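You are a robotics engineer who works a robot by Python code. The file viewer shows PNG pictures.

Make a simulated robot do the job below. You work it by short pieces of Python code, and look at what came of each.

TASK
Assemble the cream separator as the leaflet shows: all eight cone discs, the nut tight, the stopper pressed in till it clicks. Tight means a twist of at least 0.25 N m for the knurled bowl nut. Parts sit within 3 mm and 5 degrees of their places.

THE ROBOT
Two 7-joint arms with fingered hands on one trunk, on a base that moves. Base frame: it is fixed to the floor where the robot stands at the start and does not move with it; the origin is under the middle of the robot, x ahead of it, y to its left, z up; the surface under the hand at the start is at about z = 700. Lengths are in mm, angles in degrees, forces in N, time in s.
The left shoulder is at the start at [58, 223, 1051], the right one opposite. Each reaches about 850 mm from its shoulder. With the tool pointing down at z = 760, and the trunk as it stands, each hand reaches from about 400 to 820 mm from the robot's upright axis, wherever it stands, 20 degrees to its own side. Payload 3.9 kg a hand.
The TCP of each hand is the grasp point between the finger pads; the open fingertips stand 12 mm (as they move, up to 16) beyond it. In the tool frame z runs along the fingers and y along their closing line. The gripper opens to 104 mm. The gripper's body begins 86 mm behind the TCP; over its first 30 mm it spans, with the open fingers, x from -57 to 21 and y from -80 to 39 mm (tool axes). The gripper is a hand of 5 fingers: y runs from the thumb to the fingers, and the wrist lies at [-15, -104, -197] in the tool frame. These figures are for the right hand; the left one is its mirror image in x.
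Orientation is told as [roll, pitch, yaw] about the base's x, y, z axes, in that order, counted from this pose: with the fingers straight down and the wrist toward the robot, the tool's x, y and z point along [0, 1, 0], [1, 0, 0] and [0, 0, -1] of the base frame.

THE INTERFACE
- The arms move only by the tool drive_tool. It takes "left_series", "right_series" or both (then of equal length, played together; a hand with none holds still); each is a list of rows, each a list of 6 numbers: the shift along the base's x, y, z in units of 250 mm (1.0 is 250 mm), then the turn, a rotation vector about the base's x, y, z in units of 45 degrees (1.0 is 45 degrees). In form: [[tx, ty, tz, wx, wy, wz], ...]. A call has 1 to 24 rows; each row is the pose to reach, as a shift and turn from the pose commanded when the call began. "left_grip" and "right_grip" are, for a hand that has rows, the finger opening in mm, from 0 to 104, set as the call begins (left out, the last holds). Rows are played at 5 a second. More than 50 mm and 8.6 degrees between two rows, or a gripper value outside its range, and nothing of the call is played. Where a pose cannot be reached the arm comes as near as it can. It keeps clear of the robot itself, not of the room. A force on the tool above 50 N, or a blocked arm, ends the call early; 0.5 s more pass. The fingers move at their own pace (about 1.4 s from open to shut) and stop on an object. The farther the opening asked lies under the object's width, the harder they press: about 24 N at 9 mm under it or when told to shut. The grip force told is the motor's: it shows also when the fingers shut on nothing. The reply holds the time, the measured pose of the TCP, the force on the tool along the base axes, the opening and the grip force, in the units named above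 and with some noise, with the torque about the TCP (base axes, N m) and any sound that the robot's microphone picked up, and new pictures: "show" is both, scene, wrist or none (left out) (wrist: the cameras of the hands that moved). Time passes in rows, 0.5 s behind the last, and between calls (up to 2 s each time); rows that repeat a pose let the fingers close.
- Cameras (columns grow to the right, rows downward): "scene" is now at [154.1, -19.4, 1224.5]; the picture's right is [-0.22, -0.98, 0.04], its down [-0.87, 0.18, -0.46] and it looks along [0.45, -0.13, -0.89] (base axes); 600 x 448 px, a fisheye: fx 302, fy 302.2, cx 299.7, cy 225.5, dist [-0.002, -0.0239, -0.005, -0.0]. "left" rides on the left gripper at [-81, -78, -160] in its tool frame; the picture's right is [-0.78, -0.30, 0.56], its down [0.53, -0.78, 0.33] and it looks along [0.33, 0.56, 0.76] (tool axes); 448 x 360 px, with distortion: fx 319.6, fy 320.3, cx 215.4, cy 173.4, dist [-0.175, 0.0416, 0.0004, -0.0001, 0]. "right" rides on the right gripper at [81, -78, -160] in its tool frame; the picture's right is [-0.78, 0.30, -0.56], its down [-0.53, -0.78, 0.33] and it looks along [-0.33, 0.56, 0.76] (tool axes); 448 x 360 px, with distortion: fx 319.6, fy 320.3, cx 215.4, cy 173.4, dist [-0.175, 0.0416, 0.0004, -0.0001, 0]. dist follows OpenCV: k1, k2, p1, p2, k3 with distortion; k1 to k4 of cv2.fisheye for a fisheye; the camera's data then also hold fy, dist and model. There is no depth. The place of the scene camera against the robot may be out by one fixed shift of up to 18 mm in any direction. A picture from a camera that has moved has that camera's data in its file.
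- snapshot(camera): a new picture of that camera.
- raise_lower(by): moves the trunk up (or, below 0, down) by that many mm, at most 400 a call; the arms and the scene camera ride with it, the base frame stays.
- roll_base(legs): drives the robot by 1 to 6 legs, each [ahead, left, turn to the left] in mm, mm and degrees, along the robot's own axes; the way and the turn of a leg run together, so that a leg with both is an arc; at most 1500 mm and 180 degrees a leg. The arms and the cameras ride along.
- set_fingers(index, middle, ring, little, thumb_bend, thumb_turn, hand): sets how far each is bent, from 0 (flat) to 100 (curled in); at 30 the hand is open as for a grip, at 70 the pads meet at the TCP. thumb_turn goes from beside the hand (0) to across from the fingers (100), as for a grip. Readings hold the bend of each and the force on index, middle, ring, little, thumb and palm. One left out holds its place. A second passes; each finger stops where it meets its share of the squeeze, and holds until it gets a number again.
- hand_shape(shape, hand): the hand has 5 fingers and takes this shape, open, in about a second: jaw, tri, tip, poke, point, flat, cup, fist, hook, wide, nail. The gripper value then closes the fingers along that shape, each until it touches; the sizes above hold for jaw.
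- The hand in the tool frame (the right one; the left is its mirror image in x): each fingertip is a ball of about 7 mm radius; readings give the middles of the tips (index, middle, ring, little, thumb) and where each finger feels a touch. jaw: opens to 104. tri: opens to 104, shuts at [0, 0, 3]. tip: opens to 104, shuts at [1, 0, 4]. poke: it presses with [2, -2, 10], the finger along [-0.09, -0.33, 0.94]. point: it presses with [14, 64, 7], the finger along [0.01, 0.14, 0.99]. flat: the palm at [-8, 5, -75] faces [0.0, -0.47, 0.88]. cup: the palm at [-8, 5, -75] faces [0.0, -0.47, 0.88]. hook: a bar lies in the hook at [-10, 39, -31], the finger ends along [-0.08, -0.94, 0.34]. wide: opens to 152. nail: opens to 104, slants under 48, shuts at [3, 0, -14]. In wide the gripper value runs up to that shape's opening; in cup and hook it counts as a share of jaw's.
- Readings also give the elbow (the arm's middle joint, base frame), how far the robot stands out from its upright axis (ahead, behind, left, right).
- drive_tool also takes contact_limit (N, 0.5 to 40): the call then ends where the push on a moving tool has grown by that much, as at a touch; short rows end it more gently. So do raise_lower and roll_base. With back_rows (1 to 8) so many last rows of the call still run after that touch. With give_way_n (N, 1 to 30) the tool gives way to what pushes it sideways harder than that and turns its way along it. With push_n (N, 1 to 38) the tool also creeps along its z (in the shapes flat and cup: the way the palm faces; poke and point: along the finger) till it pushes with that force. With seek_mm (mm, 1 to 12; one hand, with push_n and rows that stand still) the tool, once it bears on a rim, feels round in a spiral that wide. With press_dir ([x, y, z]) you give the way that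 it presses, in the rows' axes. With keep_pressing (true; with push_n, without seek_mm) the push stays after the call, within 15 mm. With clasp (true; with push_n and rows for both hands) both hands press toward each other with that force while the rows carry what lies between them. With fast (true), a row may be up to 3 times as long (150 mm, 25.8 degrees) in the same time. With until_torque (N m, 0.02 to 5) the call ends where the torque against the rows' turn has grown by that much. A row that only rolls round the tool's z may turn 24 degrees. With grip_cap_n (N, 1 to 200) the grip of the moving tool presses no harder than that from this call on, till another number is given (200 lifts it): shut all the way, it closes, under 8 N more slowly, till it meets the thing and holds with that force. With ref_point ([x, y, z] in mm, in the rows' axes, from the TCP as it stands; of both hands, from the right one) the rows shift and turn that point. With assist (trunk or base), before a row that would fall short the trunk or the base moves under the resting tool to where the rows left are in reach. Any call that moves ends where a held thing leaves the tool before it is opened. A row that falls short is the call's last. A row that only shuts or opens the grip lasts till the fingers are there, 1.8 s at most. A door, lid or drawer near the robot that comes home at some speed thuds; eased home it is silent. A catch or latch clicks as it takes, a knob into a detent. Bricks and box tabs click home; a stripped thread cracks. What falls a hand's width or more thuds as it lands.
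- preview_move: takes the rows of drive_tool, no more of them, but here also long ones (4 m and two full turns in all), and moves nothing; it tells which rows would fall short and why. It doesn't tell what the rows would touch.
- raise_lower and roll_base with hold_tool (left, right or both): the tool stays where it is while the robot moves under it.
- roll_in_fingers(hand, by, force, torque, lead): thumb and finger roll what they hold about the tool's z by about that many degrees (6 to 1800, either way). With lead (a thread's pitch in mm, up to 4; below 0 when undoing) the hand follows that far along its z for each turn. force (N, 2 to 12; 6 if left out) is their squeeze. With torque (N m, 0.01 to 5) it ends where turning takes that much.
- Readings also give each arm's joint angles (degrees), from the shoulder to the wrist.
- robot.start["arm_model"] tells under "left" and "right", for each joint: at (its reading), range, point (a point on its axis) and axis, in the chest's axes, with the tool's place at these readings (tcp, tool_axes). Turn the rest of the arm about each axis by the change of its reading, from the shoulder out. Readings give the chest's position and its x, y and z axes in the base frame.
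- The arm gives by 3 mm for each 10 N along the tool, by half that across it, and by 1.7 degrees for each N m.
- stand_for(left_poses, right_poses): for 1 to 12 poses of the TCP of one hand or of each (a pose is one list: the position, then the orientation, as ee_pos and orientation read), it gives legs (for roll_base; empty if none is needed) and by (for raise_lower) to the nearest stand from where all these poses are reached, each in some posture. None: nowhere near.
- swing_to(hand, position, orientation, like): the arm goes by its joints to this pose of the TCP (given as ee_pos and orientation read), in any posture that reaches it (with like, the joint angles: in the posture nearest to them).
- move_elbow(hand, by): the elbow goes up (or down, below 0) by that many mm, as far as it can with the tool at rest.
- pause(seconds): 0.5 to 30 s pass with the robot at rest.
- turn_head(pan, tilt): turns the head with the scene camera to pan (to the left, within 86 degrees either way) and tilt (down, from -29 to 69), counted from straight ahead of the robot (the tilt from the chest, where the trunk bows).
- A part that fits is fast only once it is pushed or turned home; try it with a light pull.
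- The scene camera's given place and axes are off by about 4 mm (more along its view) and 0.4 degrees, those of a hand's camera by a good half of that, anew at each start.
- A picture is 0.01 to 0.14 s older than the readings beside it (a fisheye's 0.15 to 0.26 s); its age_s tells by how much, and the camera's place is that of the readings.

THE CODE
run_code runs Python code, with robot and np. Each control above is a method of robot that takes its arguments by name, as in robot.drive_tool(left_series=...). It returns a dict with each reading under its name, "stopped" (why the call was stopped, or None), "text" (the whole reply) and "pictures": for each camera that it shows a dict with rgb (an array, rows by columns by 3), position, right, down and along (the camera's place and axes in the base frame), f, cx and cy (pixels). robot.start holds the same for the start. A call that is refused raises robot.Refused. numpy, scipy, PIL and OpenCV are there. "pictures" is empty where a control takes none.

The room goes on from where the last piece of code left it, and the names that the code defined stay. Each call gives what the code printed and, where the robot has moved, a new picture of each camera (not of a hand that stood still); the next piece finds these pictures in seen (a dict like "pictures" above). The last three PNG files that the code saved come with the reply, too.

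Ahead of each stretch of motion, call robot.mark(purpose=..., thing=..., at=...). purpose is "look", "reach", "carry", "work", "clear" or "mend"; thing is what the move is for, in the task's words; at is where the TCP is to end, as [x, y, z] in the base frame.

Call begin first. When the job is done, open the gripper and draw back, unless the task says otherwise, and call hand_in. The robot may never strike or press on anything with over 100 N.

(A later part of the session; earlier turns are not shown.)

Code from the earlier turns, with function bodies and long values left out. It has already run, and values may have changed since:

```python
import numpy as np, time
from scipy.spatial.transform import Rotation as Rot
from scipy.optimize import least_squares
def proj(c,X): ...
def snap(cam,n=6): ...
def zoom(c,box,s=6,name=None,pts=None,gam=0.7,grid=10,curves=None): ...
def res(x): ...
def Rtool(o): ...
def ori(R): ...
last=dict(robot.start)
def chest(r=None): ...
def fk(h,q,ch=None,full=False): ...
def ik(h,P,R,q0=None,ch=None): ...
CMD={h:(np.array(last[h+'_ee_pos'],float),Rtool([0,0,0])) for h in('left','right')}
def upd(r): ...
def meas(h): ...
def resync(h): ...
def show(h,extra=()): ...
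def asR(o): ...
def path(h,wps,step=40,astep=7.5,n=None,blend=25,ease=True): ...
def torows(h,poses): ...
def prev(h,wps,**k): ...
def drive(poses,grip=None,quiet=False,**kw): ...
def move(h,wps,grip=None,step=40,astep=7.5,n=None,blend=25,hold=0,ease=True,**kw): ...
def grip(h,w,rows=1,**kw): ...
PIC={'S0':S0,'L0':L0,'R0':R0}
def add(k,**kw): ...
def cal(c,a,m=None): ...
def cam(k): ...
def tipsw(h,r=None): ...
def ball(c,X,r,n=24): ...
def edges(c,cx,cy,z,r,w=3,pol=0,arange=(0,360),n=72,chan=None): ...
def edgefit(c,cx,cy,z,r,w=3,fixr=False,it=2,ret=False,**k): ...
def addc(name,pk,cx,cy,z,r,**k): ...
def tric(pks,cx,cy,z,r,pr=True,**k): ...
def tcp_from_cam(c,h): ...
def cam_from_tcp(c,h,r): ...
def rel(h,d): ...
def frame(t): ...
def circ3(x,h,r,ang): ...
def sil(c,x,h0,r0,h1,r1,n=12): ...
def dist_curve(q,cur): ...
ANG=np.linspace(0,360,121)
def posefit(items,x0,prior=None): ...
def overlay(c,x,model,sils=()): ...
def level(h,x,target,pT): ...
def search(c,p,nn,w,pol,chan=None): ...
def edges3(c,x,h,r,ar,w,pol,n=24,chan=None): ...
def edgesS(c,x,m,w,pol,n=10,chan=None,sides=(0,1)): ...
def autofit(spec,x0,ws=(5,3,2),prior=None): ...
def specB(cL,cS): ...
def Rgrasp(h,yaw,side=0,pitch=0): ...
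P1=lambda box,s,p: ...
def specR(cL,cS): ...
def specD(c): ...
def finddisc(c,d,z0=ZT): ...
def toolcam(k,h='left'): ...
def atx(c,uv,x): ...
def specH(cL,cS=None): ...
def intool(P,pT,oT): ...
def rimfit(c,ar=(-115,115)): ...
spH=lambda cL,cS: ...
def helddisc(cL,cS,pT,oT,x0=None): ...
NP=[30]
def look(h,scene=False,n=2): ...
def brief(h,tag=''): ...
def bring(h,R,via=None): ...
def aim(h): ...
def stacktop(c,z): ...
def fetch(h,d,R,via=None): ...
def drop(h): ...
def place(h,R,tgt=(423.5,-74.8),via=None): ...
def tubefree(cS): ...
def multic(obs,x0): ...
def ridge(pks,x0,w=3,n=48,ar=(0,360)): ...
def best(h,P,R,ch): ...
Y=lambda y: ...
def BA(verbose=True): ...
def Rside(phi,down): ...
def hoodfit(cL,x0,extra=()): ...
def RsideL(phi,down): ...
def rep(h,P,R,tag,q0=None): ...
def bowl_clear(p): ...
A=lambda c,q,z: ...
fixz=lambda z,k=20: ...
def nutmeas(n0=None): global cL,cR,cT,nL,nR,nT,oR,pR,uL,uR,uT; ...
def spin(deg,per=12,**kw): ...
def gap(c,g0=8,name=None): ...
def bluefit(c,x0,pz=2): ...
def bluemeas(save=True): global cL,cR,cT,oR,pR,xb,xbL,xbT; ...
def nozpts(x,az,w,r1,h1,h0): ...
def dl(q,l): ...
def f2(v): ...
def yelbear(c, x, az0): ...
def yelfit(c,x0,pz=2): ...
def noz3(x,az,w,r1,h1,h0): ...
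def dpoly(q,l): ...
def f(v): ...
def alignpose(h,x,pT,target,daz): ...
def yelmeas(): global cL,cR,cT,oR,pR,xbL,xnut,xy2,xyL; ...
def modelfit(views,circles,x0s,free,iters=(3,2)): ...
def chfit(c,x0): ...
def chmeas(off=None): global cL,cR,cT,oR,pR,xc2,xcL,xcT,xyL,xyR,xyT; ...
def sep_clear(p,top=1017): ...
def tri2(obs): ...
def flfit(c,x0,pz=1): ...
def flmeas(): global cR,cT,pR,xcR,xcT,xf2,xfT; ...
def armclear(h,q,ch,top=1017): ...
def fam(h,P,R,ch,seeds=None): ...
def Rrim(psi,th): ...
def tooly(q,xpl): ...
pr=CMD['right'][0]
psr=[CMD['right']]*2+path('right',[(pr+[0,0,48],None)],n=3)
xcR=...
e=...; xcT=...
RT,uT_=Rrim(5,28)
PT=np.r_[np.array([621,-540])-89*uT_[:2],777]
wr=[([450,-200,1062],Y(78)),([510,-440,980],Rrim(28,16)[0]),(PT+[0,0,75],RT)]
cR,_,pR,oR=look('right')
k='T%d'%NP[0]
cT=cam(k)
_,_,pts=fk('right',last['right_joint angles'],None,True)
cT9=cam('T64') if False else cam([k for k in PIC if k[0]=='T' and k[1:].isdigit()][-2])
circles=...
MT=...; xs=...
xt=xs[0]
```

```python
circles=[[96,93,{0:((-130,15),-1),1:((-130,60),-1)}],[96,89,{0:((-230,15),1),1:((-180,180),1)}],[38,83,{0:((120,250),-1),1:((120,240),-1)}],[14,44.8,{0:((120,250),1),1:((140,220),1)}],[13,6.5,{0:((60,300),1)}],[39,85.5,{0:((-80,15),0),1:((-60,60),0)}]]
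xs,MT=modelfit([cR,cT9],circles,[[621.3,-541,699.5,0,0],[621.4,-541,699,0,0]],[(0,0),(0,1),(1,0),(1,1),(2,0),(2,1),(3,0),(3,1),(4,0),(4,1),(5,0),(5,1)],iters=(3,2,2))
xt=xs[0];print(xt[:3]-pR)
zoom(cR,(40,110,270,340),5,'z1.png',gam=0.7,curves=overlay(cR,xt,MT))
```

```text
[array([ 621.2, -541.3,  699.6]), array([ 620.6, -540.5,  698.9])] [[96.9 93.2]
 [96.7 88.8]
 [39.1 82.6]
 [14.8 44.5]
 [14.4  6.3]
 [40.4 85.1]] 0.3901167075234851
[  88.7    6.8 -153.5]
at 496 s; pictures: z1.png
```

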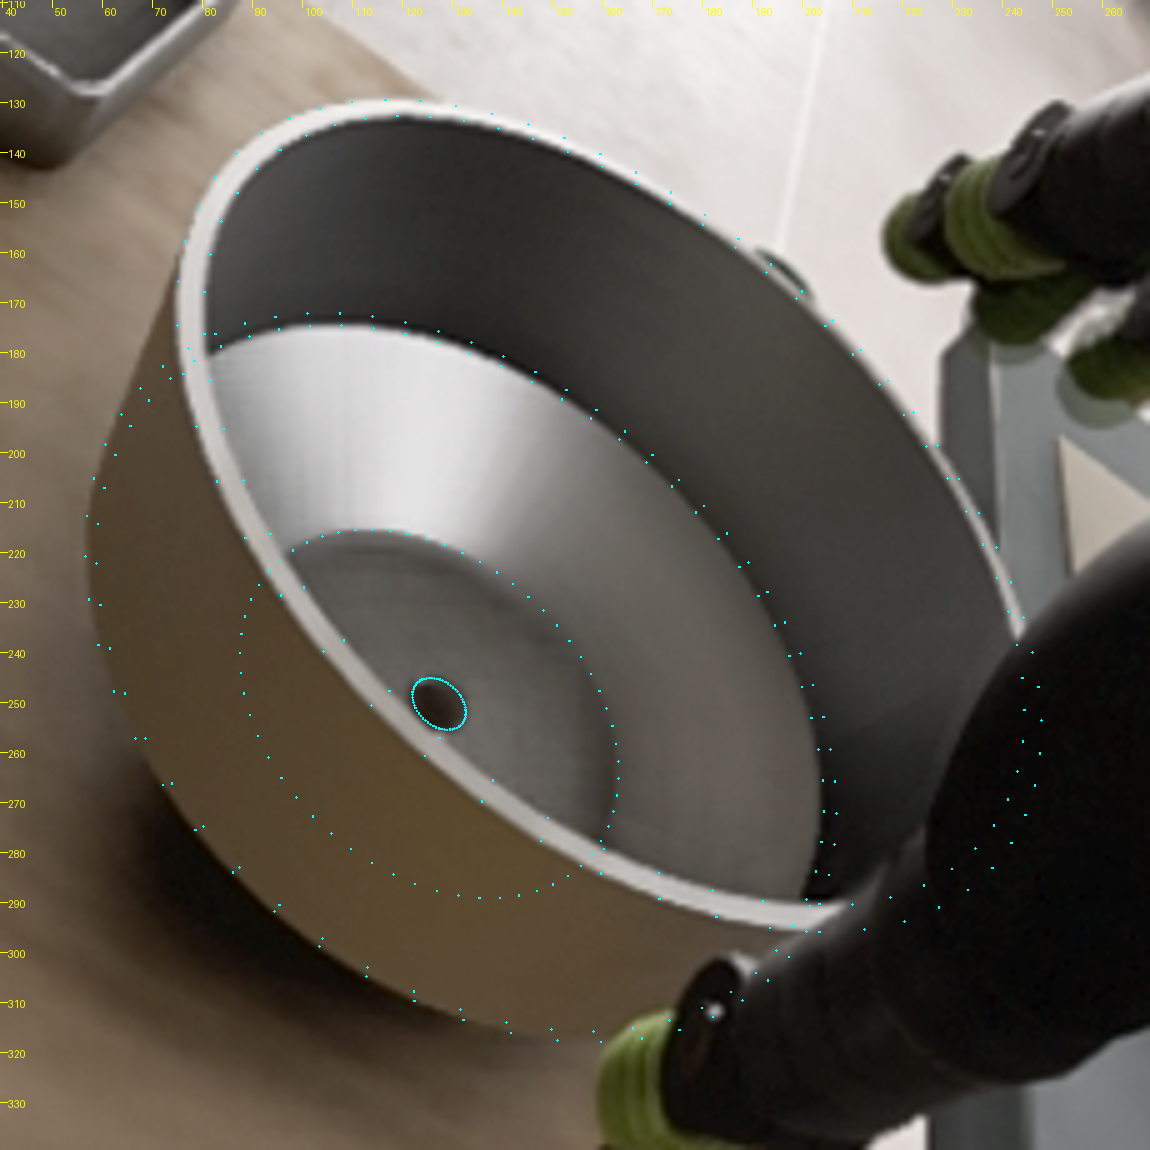

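```python
RT,uT_=Rrim(5,33);p=CMD['right'][0];tg=np.array([p[0]-1.3,p[1]+8.2,768.]);print(p,tg)
r=move('right',[([tg[0],tg[1],825],RT),([tg[0],tg[1],806],None)],grip=58,n=4,quiet=True,ease=False);brief('right');print(last['right_elbow'],last['right_joint angles'])
r=move('right',[(tg,None)],n=3,ease=False,contact_limit=2.5,quiet=True);brief('right');print(last['right_elbow'],last['right_joint angles'],last['right_touch'])
cR,_,pR,oR=look('right');print(pR,oR,last['right_fingertips'])
def tkfit(c,x0,pz=.1):
    return autofit([(c,('c',96.9,93.2),(-110,-15),-1),(c,('c',96.7,88.8),(-215,-15),1),(c,('c',39.1,82.6),(150,235),-1),(c,('c',40.4,85.1),(-75,-5),0)],x0,ws=(5,3,2),prior=lambda x:[(x[2]-x0[2])*pz,x[3]*.03,x[4]*.03])
xt1,e,its=tkfit(cR,xt);print(xt1,e,xt1[:3]-pR)
zoom(cR,(60,70,330,340),4,'z1.png',gam=0.7,curves=overlay(cR,xt1,MT),pts=np.vstack([q for c_,m,q in its]))
```

```text
[ 532.3 -547.8  852. ] [ 531.  -539.6  768. ]
 t 499.0 [529.6, -540.4, 807.1] F [-0.3, -0.3, -0.3] w 58.2 ff [0.0, 0.0, 0.0, 0.0, 0.1, 0.0]  
[234.6, -834.2, 1033.9] [97.6, 67.1, -119.9, 134.8, -11.7, -62.9, 104.1]
 t 501.1 [530.0, -540.2, 768.0] F [0.2, -0.3, 1.0] w 58.1 ff [0.0, 0.1, 0.0, 0.1, 0.0, 0.0]  
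[249.8, -825.6, 1020.4] [92.7, 64.2, -122.3, 130.7, -19.4, -63.8, 109.7] [[1.4, 7.0, 6.2], None, None, None, [-1.0, -9.3, 2.6]]
[ 531.3 -539.5  767.6] [ -0.4 -33.3   5.3] [[6.1, 35.0, 4.6], [-11.2, 36.2, 3.8], [-27.1, 37.4, 0.4], [-42.9, 39.4, -12.2], [-0.1, -37.6, 3.1]]
[ 619.9 -541.6  699.1   -0.3   -0.1] 0.47437774222203527 [ 88.7  -2.2 -68.5]
at 501 s; pictures: scene, right, z1.png
```

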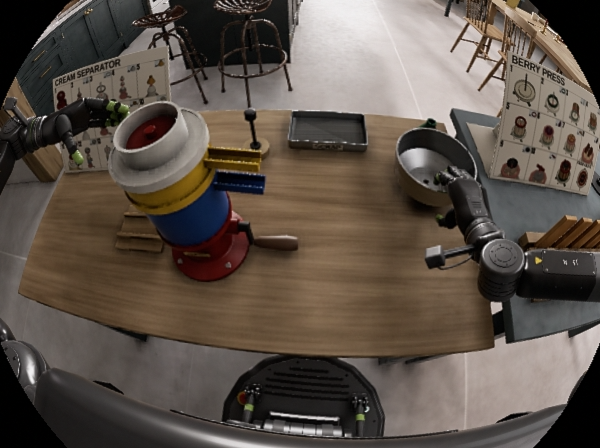

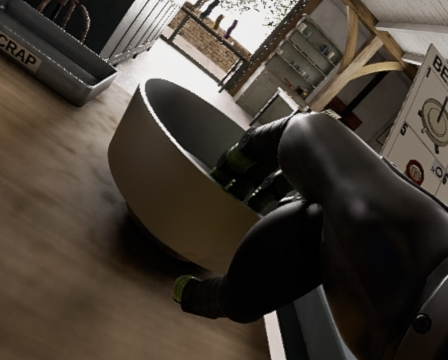

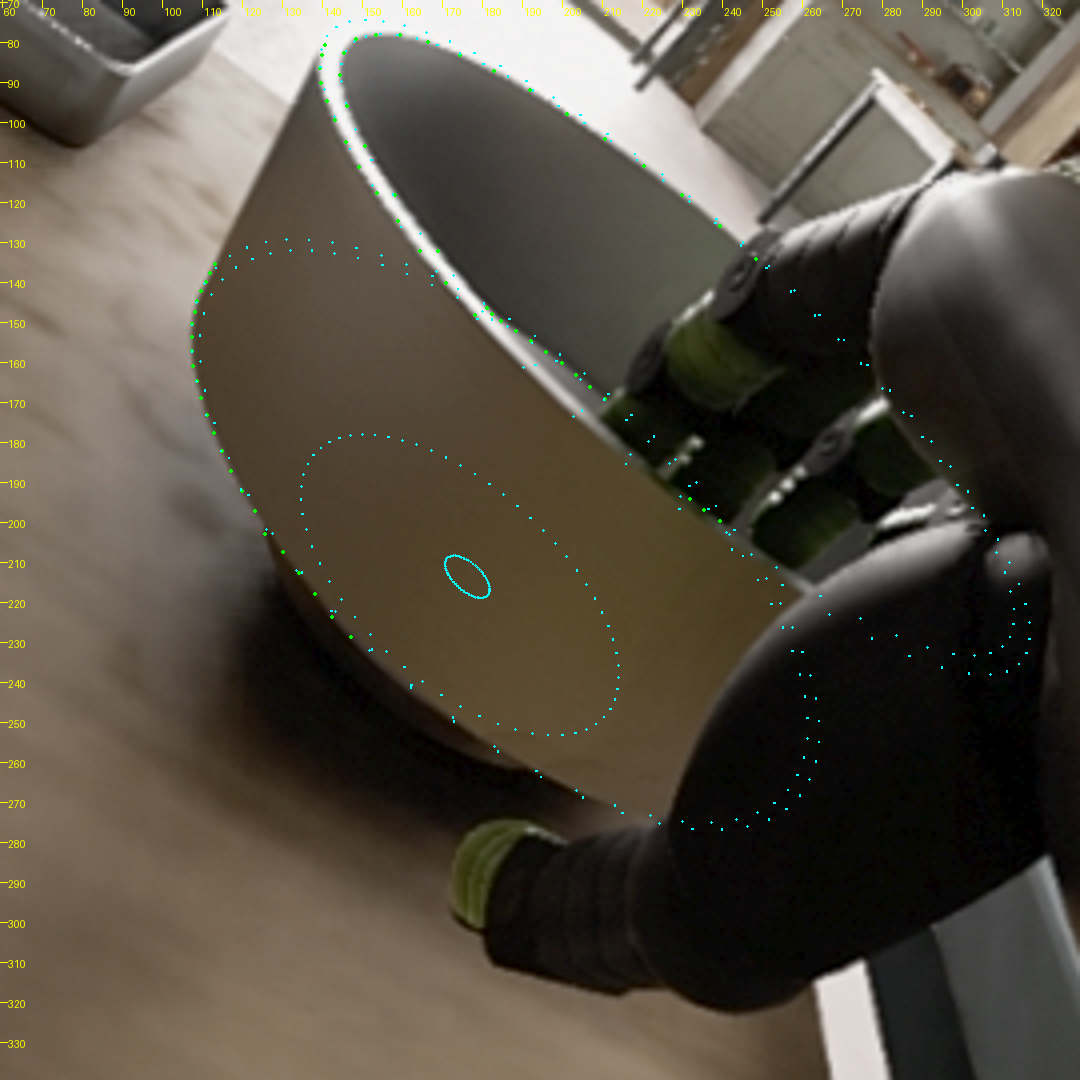

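```python
r=grip('right',0,rows=2,grip_cap_n=200,quiet=True);brief('right','grip');print(last['right_touch'],last['right_fingertips'],last['right_finger_force'],last['right_wrist_torque'],last['right_orientation'])
cR,_,pR,oR=look('right');xt2,e,its=tkfit(cR,xt1);print(xt2,e,xt2[:3]-pR)
zoom(cR,(60,60,330,330),4,'z1.png',gam=0.6,curves=overlay(cR,xt2,MT[:3]+MT[5:]))
```

```text
grip t 506.6 [530.1, -540.2, 766.8] F [1.4, 0.0, 0.5] w 0.5 ff [12.7, 6.5, 2.3, 0.8, 21.5, 0.0]  
[[7.8, 3.9, 1.9], [-10.4, 1.1, 2.2], [-27.6, 5.0, -1.4], [-44.5, 17.5, -16.8], [0.3, -3.2, 3.4]] [[7.2, 7.5, 4.3], [-9.9, 6.7, 3.8], [-27.7, 10.3, 0.2], [-42.9, 20.7, -12.0], [0.9, -5.6, 2.1]] 23.6 [-0.01, 0.18, 0.01] [-0.3, -32.8, 5.2]
[ 619.9 -542.5  699.9   -1.4   -0.6] 0.3834884241094093 [ 88.7  -3.2 -66.7]
at 507 s; pictures: scene, right, z1.png
```

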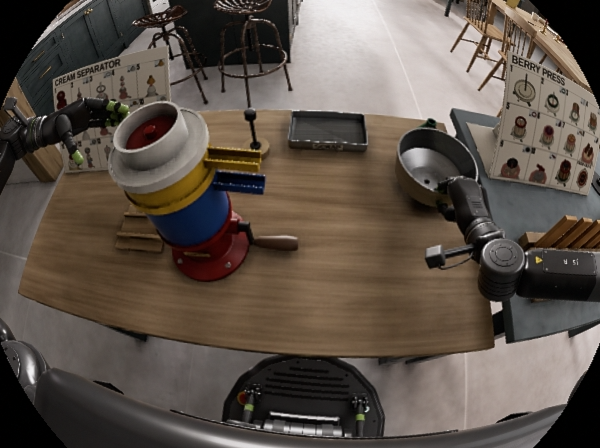

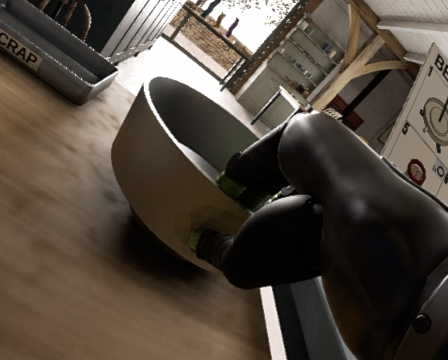

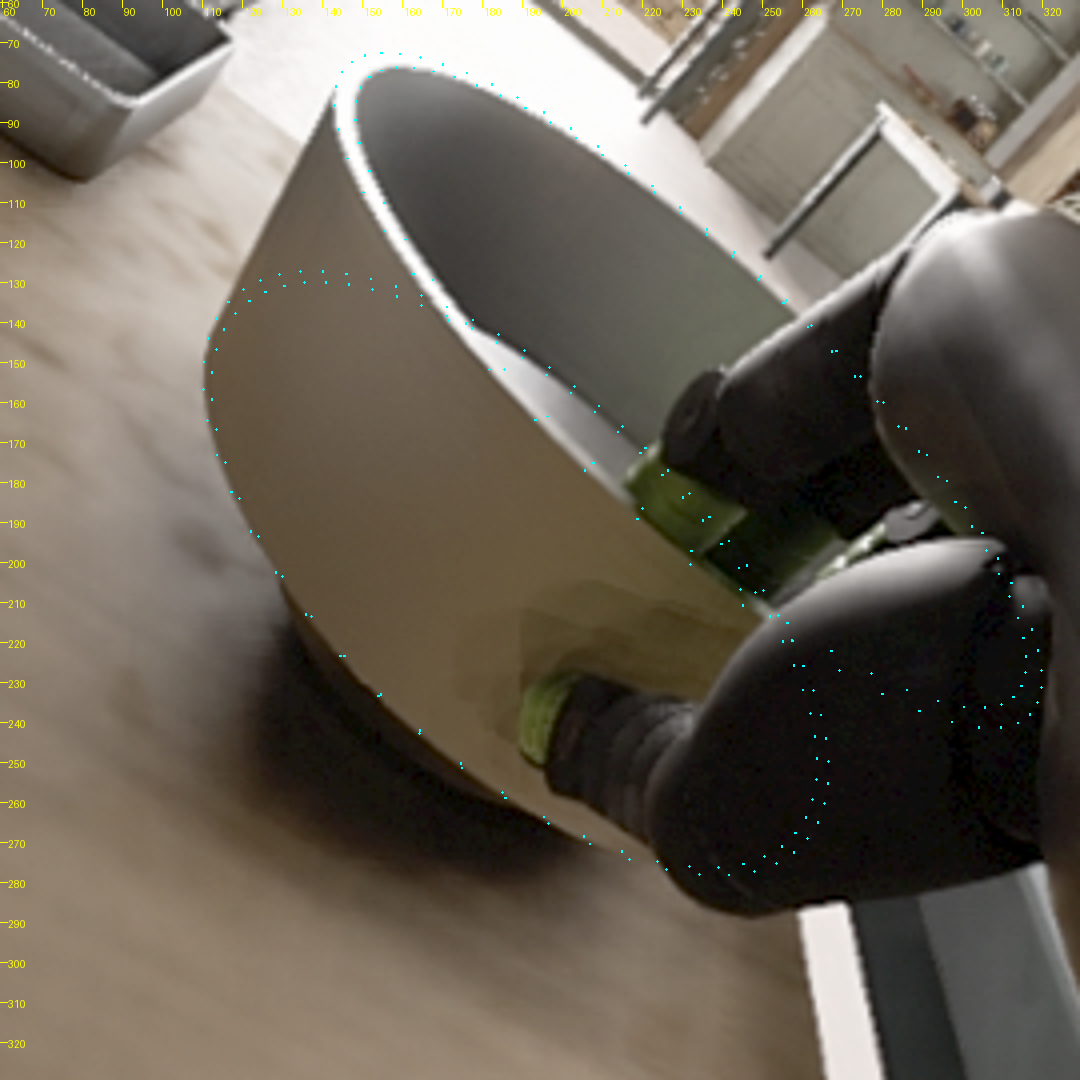

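```python
robot.mark(purpose='carry',thing='tank',at=[426,-179,1075])
p=CMD['right'][0]
r=move('right',[(p+[0,0,36],None)],n=5,quiet=True);brief('right','lift');print(last['right_touch'],last['right_wrist_torque'],last['right_orientation'])
cR,_,pR,oR=look('right',n=1);xt3,e,its=tkfit(cR,np.r_[pR+[88,-3,-69],1,0]);print(xt3,e,xt3[:3]-pR,oR)
zoom(cR,(60,60,330,330),4,'z1.png',gam=0.6,curves=overlay(cR,xt3,MT[:3]+MT[5:]+[(0,51)]))
```

```text
lift t 508.4 [529.2, -540.4, 804.5] F [-0.9, 0.3, -3.0] w 0.4 ff [14.6, 6.5, 2.0, 1.2, 23.8, 0.0]  
[[8.3, 3.9, 1.6], [-9.4, 0.8, 1.7], [-28.6, 4.3, -3.3], [-43.0, 17.7, -17.3], [-0.4, -3.5, 4.0]] [0.04, 0.3, 0.0] [-0.2, -33.0, 5.0]
[ 618.4 -546.1  736.2   -0.7   -0.7] 0.48544364105483806 [ 87.7  -4.6 -68.2] [ -0.2 -33.1   5.1]
at 509 s; pictures: scene, right, z1.png
```

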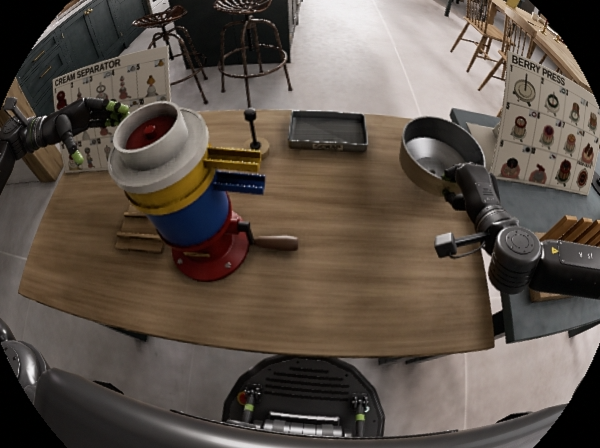

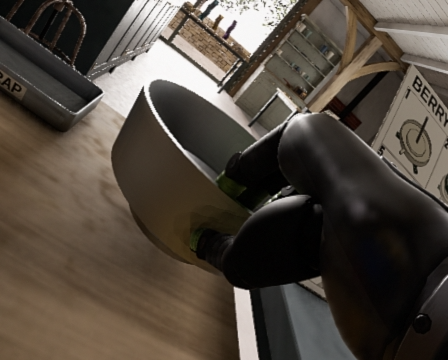

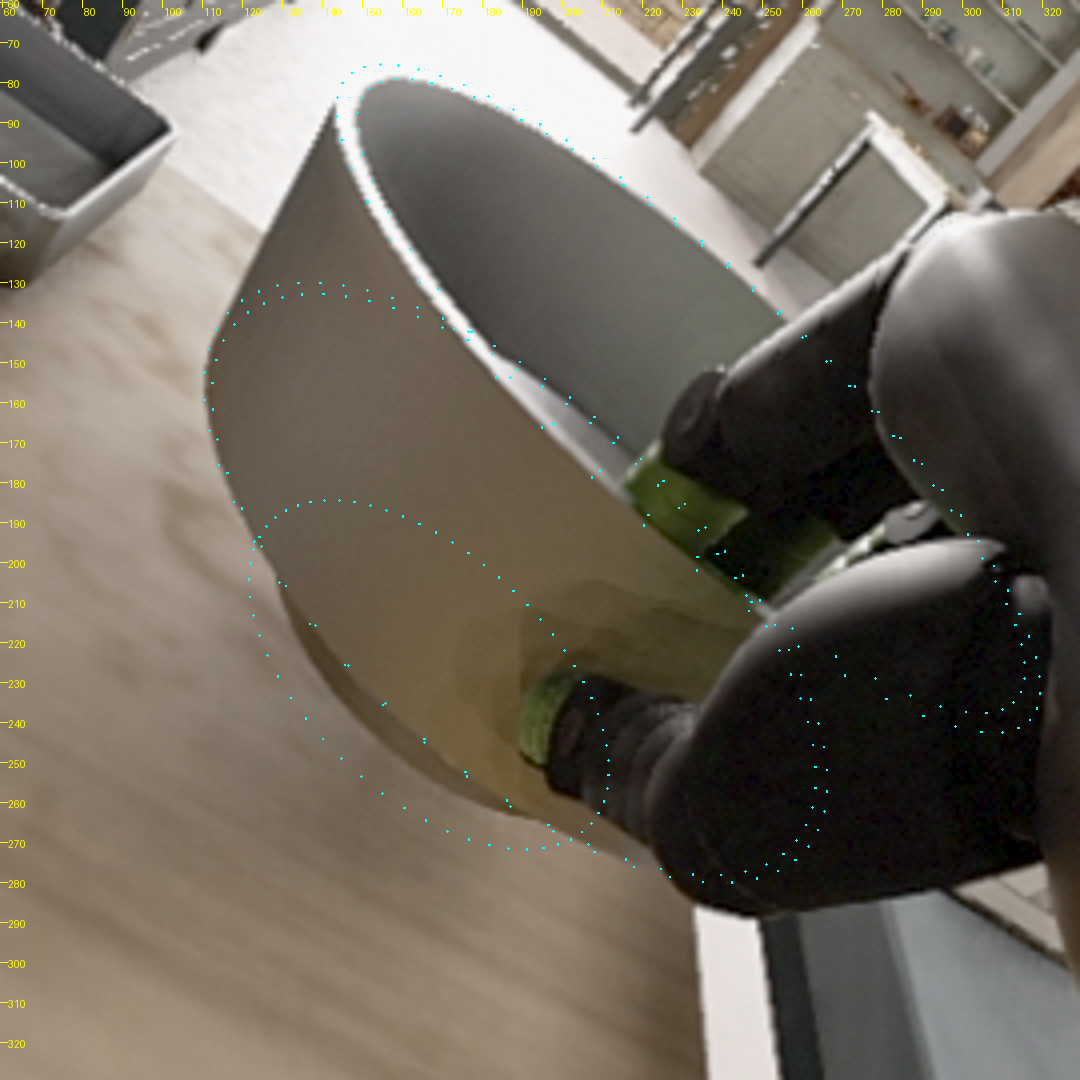

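```python
offT=xt3[:3]-pR;R0=CMD['right'][1]
def tkpose(C,dpsi):
    Rz=Rot.from_euler('z',dpsi,degrees=True).as_matrix();return np.array(C)-Rz@offT,Rz@R0
wr=[tkpose([612,-530,850],4),tkpose([575,-430,990],28),tkpose([490,-245,1040],62),tkpose([426,-90.3,1040],85)]
ps=path('right',wr,n=24,step=30,blend=45)
print([ (round(np.linalg.norm(b[0]-a[0])),round(np.degrees(Rot.from_matrix(b[1]@a[1].T).magnitude()))) for a,b in zip(ps[:-1],ps[1:])])
print([np.round(P+R@R0.T@offT).tolist() for P,R in ps[8:20:2]])
r=robot.preview_move(right_series=torows('right',ps));print(r['text'][:600])
if 'every row is in reach' in r['text']:
    r=drive({'right':ps},quiet=True);brief('right','over');print(last['right_touch'],last['right_wrist_torque'],last['right_joint angles'])
    cR,_,pR,oR=look('right');cL,_,pT,oT=look('left');k='T%d'%NP[0];PIC[k]=snap('scene',3);cT=cam(k)
    off90=Rot.from_euler('z',85,degrees=True).as_matrix()@offT
    xt4,e,its=tkfit(cR,np.r_[pR+off90,0,0]);print(xt4,e,xt4[:3]-pR,oR,CMD['right'][0],last['right_ee_pos'])
    XC=np.r_[425.2,-90.2,971,0,0];MCC=[(45.2,46.3),(44.5,42),(13.5,70.8),(0,70.8)]
    zoom(cR,(40,60,330,360),3,'z1.png',gam=0.7,curves=overlay(cR,xt4,MT[:2]+MT[5:]+[(0,41),(9,47)])+overlay(cR,XC,MCC))
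    zoom(cT,(60,10,260,210),5,'z2.png',gam=0.7,curves=overlay(cT,xt4,MT[:2]+MT[5:]+[(0,41),(9,47)])+overlay(cT,XC,MCC))
    zoom(cL,(290,60,448,300),4,'z3.png',gam=0.7,curves=overlay(cL,xt4,MT[:2]+MT[5:]+[(0,41),(9,47)])+overlay(cL,XC,MCC))
```

```text
[(25, 1), (25, 1), (25, 1), (25, 1), (25, 4), (25, 4), (25, 4), (25, 4), (25, 4), (24, 4), (23, 5), (24, 5), (25, 5), (25, 5), (25, 5), (25, 5), (25, 5), (25, 4), (25, 4), (25, 4), (25, 4), (25, 4), (13, 2)]
[[590.0, -466.0, 939.0], [576.0, -429.0, 979.0], [554.0, -378.0, 1004.0], [528.0, -320.0, 1019.0], [501.0, -264.0, 1033.0], [476.0, -209.0, 1040.0]]
every row is in reach
right fingertips at the last pose, as now bent (base frame): [[405.0, -169.0, 1110.0], [422.0, -171.0, 1108.0], [439.0, -170.0, 1114.0], [454.0, -168.0, 1129.0], [411.0, -181.0, 1104.0]]
over t 515.9 [412.1, -176.5, 1108.9] F [-0.5, -0.5, -3.2] w 0.5 ff [13.9, 6.4, 1.1, 1.1, 23.0, 0.0]  
[[4.0, 3.8, 1.1], [-10.3, 1.0, 1.4], [-26.2, 3.9, -1.8], [-45.0, 15.5, -17.9], [-2.1, -2.1, 4.2]] [-0.3, 0.09, 0.01] [119.7, 26.6, -82.1, 106.3, 124.9, -31.4, -13.4]
[ 429.6  -92.4 1038.5    0.4    0.4] 0.5937713742502605 [ 15.8  84.1 -69. ] [ -0.1 -32.8  90.4] [ 413.8 -177.3 1108.2] [412.1, -176.5, 1108.9]
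at 517 s; pictures: scene, right, z1.png, z2.png, z3.png
```

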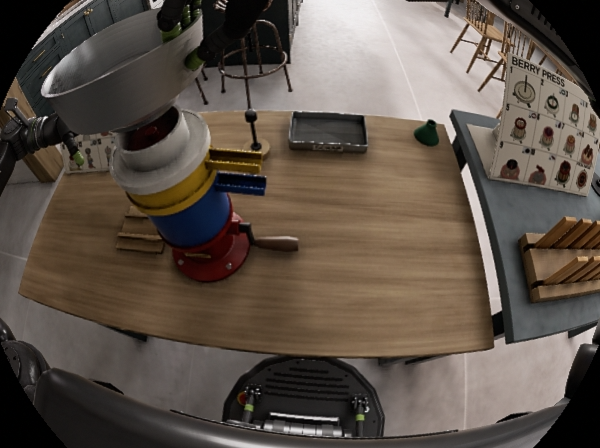

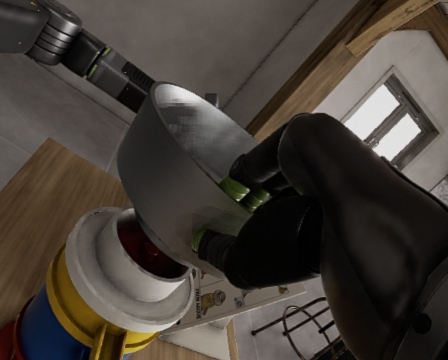

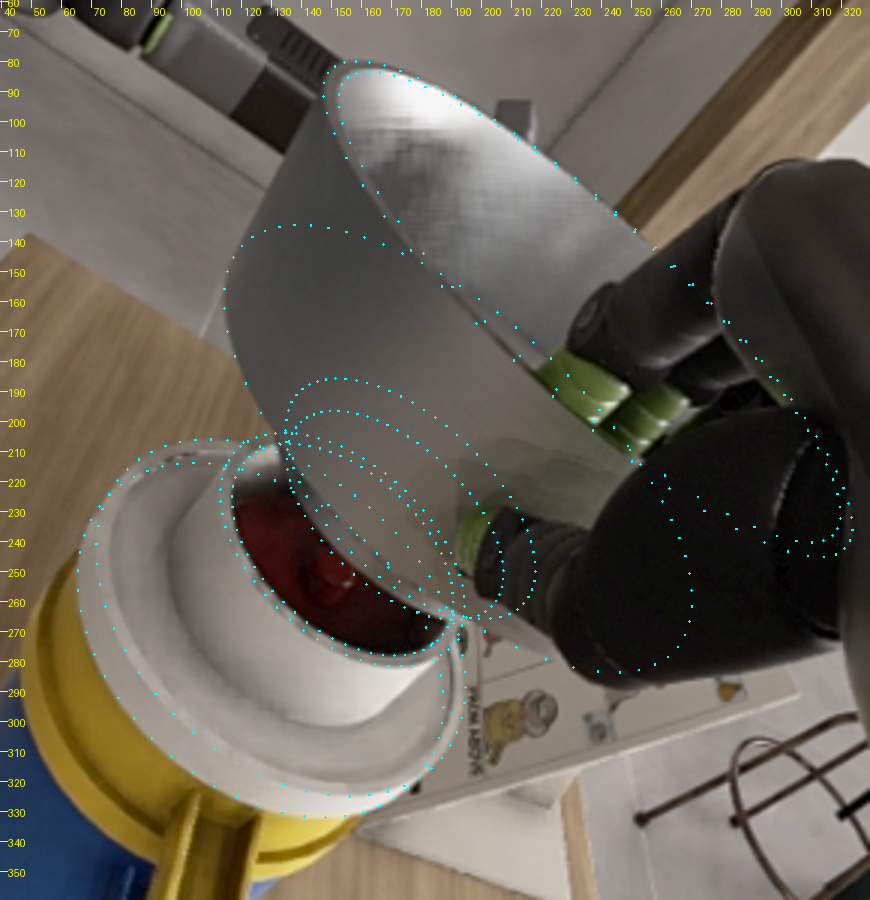

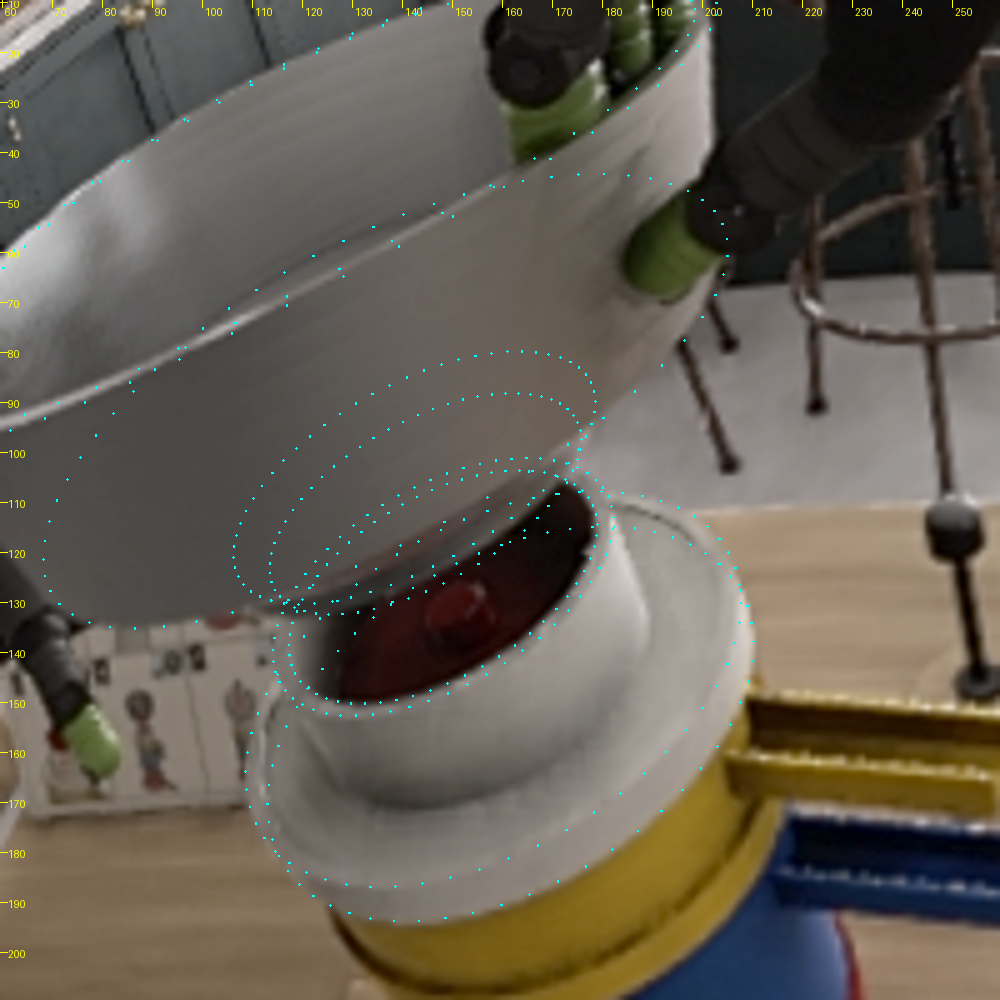

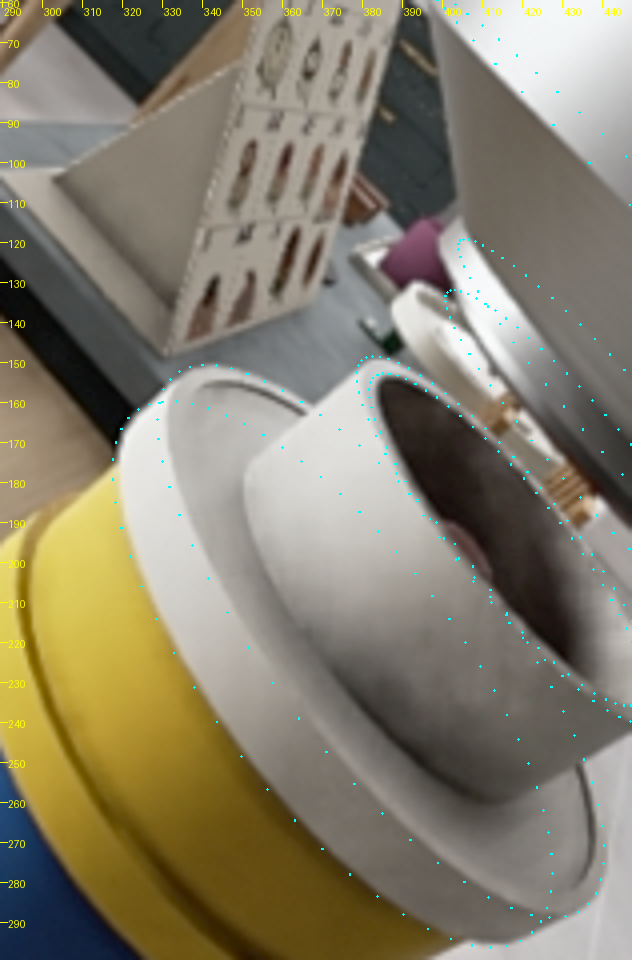

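```python
zoom(cL,(375,90,448,210),8,'z1.png',gam=0.8)
zoom(cT,(100,85,195,155),11,'z2.png',gam=0.5)
zoom(cR,(105,185,210,295),9,'z3.png',gam=0.5)
```

```text
at 517 s; pictures: z1.png, z2.png, z3.png
```

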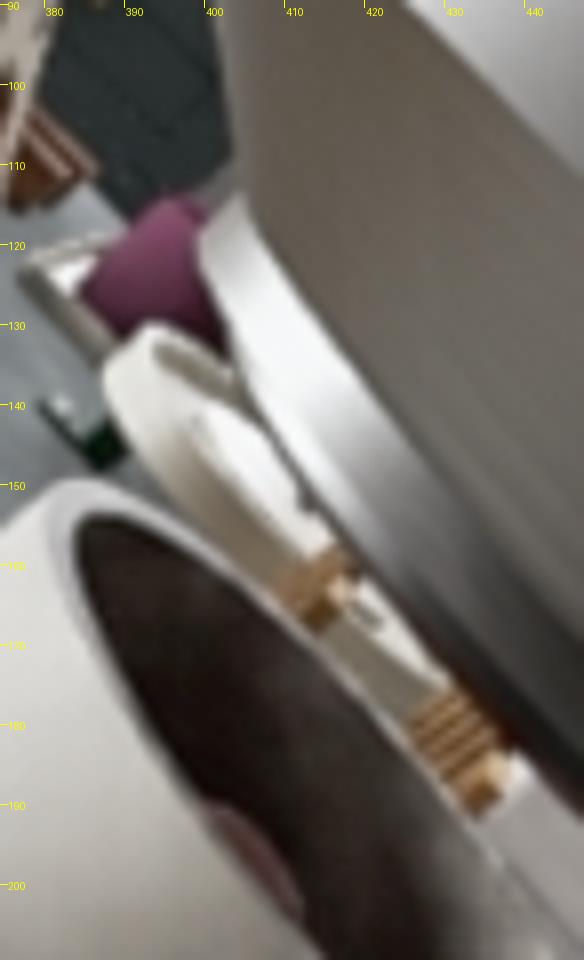

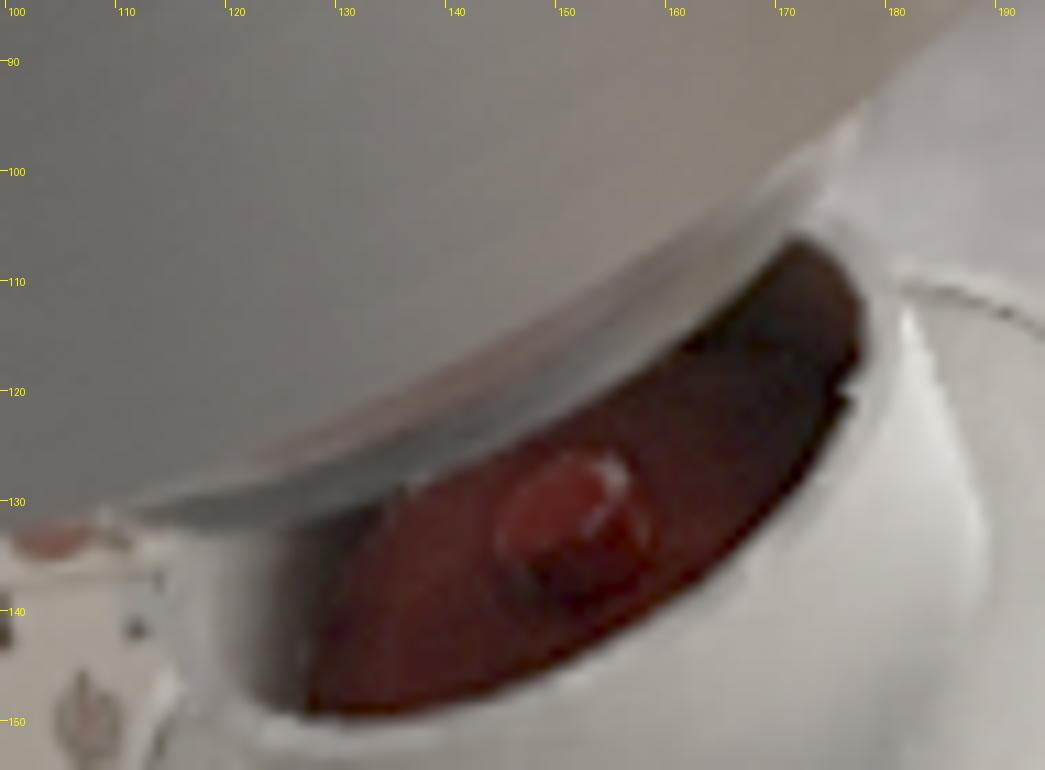

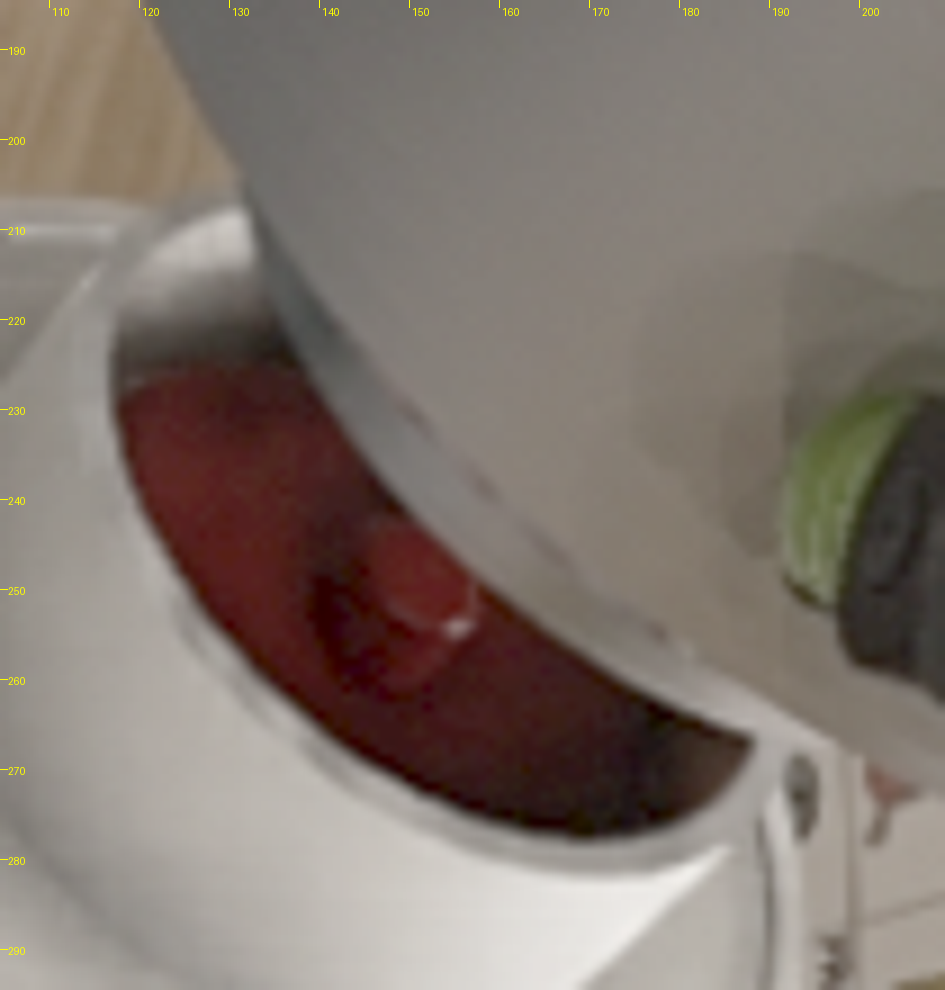

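```python
def cupfits():
    o={}
    o['R'],e1,_=autofit([(cR,('c',45.2,46.3),(-20,50),0),(cR,('c',13.5,70.8),(-90,100),0),(cR,('c',0,70.8),(-70,70),0)],XC,ws=(3,2),prior=fixz(971,.5))
    o['T'],e2,_=autofit([(cT,('c',0,70.8),(-85,85),0),(cT,('c',13.5,70.8),(85,130),0)],XC,ws=(3,2),prior=fixz(971,2))
    o['L'],e3,_=autofit([(cL,('c',0,70.8),(-85,85),0),(cL,('s',16,46.3,38,46.3),None,0),(cL,('c',13.5,70.8),(80,130),0)],XC,ws=(3,2),prior=lambda x:[(x[1]+90.2)*1,x[3]*20,x[4]*20])
    print('cups',o['R'][:3],o['T'][:3],o['L'][:3],np.round([e1,e2,e3],2));return o
cu=cupfits()
FP={'L':[(399.5,121),(402,130),(407,141),(413,150.5),(420,161),(430,173.5),(438,183.5),(447,191.5)],'T':[(115,132.3),(122,132.7),(130,131.2),(140,127.3),(150,122.3),(160,116.5),(167,111),(172,106)],'R':[(132.5,210),(135,219),(139.5,228),(145,237),(152,245),(160,251.5),(170,258.5),(180,263.5),(188,266.7)]}
def footfit(FP,cu,r=None,tilt=(0,0),v0=(3,-2,72,50)):
    cams={'R':cR,'T':cT,'L':cL}
    def f(v):
        return np.concatenate([dist_curve(np.array(q,float),proj(cams[k],circ3(np.r_[cu[k][:3]+v[:3],tilt],0,r or v[3],ANG))) for k,q in FP.items() if len(q)]+[[(v[3]-50)*0.01]])
    s=least_squares(f,np.array(v0,float),loss='soft_l1',f_scale=0.5);print('foot rel cup',s.x,'rms',np.sqrt(np.mean(s.fun**2)).round(2));return s.x
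v=footfit(FP,cu,tilt=xt4[3:5]);print('tank rel cup (R)',xt4[:3]-cu['R'][:3])
```

```text
cups [422.9 -95.7 978.7] [424.3 -90.5 970.9] [424.6 -93.  970.2] [1.  0.3 0.8]
foot rel cup [ 5.8 -3.  72.  48.5] rms 1.64
tank rel cup (R) [ 6.7  3.4 59.8]
at 517 s; pictures: none, as the robot has not moved
```

```python
def cupfits():
    o={}
    o['R'],e1,_=autofit([(cR,('c',44.5,42),(-70,60),1),(cR,('c',0,70.8),(-70,70),-1)],XC,ws=(3,2),prior=fixz(971,20))
    o['T'],e2,_=autofit([(cT,('c',0,70.8),(-85,85),0),(cT,('c',44.5,42),(-50,70),1)],XC,ws=(3,2),prior=fixz(971,20))
    o['L'],e3,_=autofit([(cL,('c',0,70.8),(-85,85),-1),(cL,('s',24,46.3,42,46.3),None,0)],XC+[0,0,1.5,0,0],ws=(3,2),prior=lambda x:[(x[1]+90.2)*20,x[3]*20,x[4]*20])
    print('cups',o['R'][:3],o['T'][:3],o['L'][:3],np.round([e1,e2,e3],2));return o
cu=cupfits()
v=footfit(FP,cu,tilt=xt4[3:5]);print('tank rel cup (R)',xt4[:3]-cu['R'][:3])
F=lambda k:np.r_[cu[k][:3]+v[:3],xt4[3:5]]
zoom(cL,(310,90,448,300),5,'z1.png',gam=0.8,curves=overlay(cL,cu['L'],MCC)+overlay(cL,F('L'),[(0,v[3]),(9,v[3])]))
zoom(cT,(100,85,215,200),9,'z2.png',gam=0.5,curves=overlay(cT,cu['T'],MCC)+overlay(cT,F('T'),[(0,v[3])]))
zoom(cR,(55,185,210,340),6,'z3.png',gam=0.5,curves=overlay(cR,cu['R'],MCC)+overlay(cR,F('R'),[(0,v[3])]))
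```

```text
cups [425.  -90.6 971. ] [424.7 -90.2 971. ] [424.6 -90.2 972.1] [0.2 0.4 0.4]
foot rel cup [ 6.2  1.4 71.2 47.6] rms 0.85
tank rel cup (R) [ 4.6 -1.7 67.5]
at 517 s; pictures: z1.png, z2.png, z3.png
```

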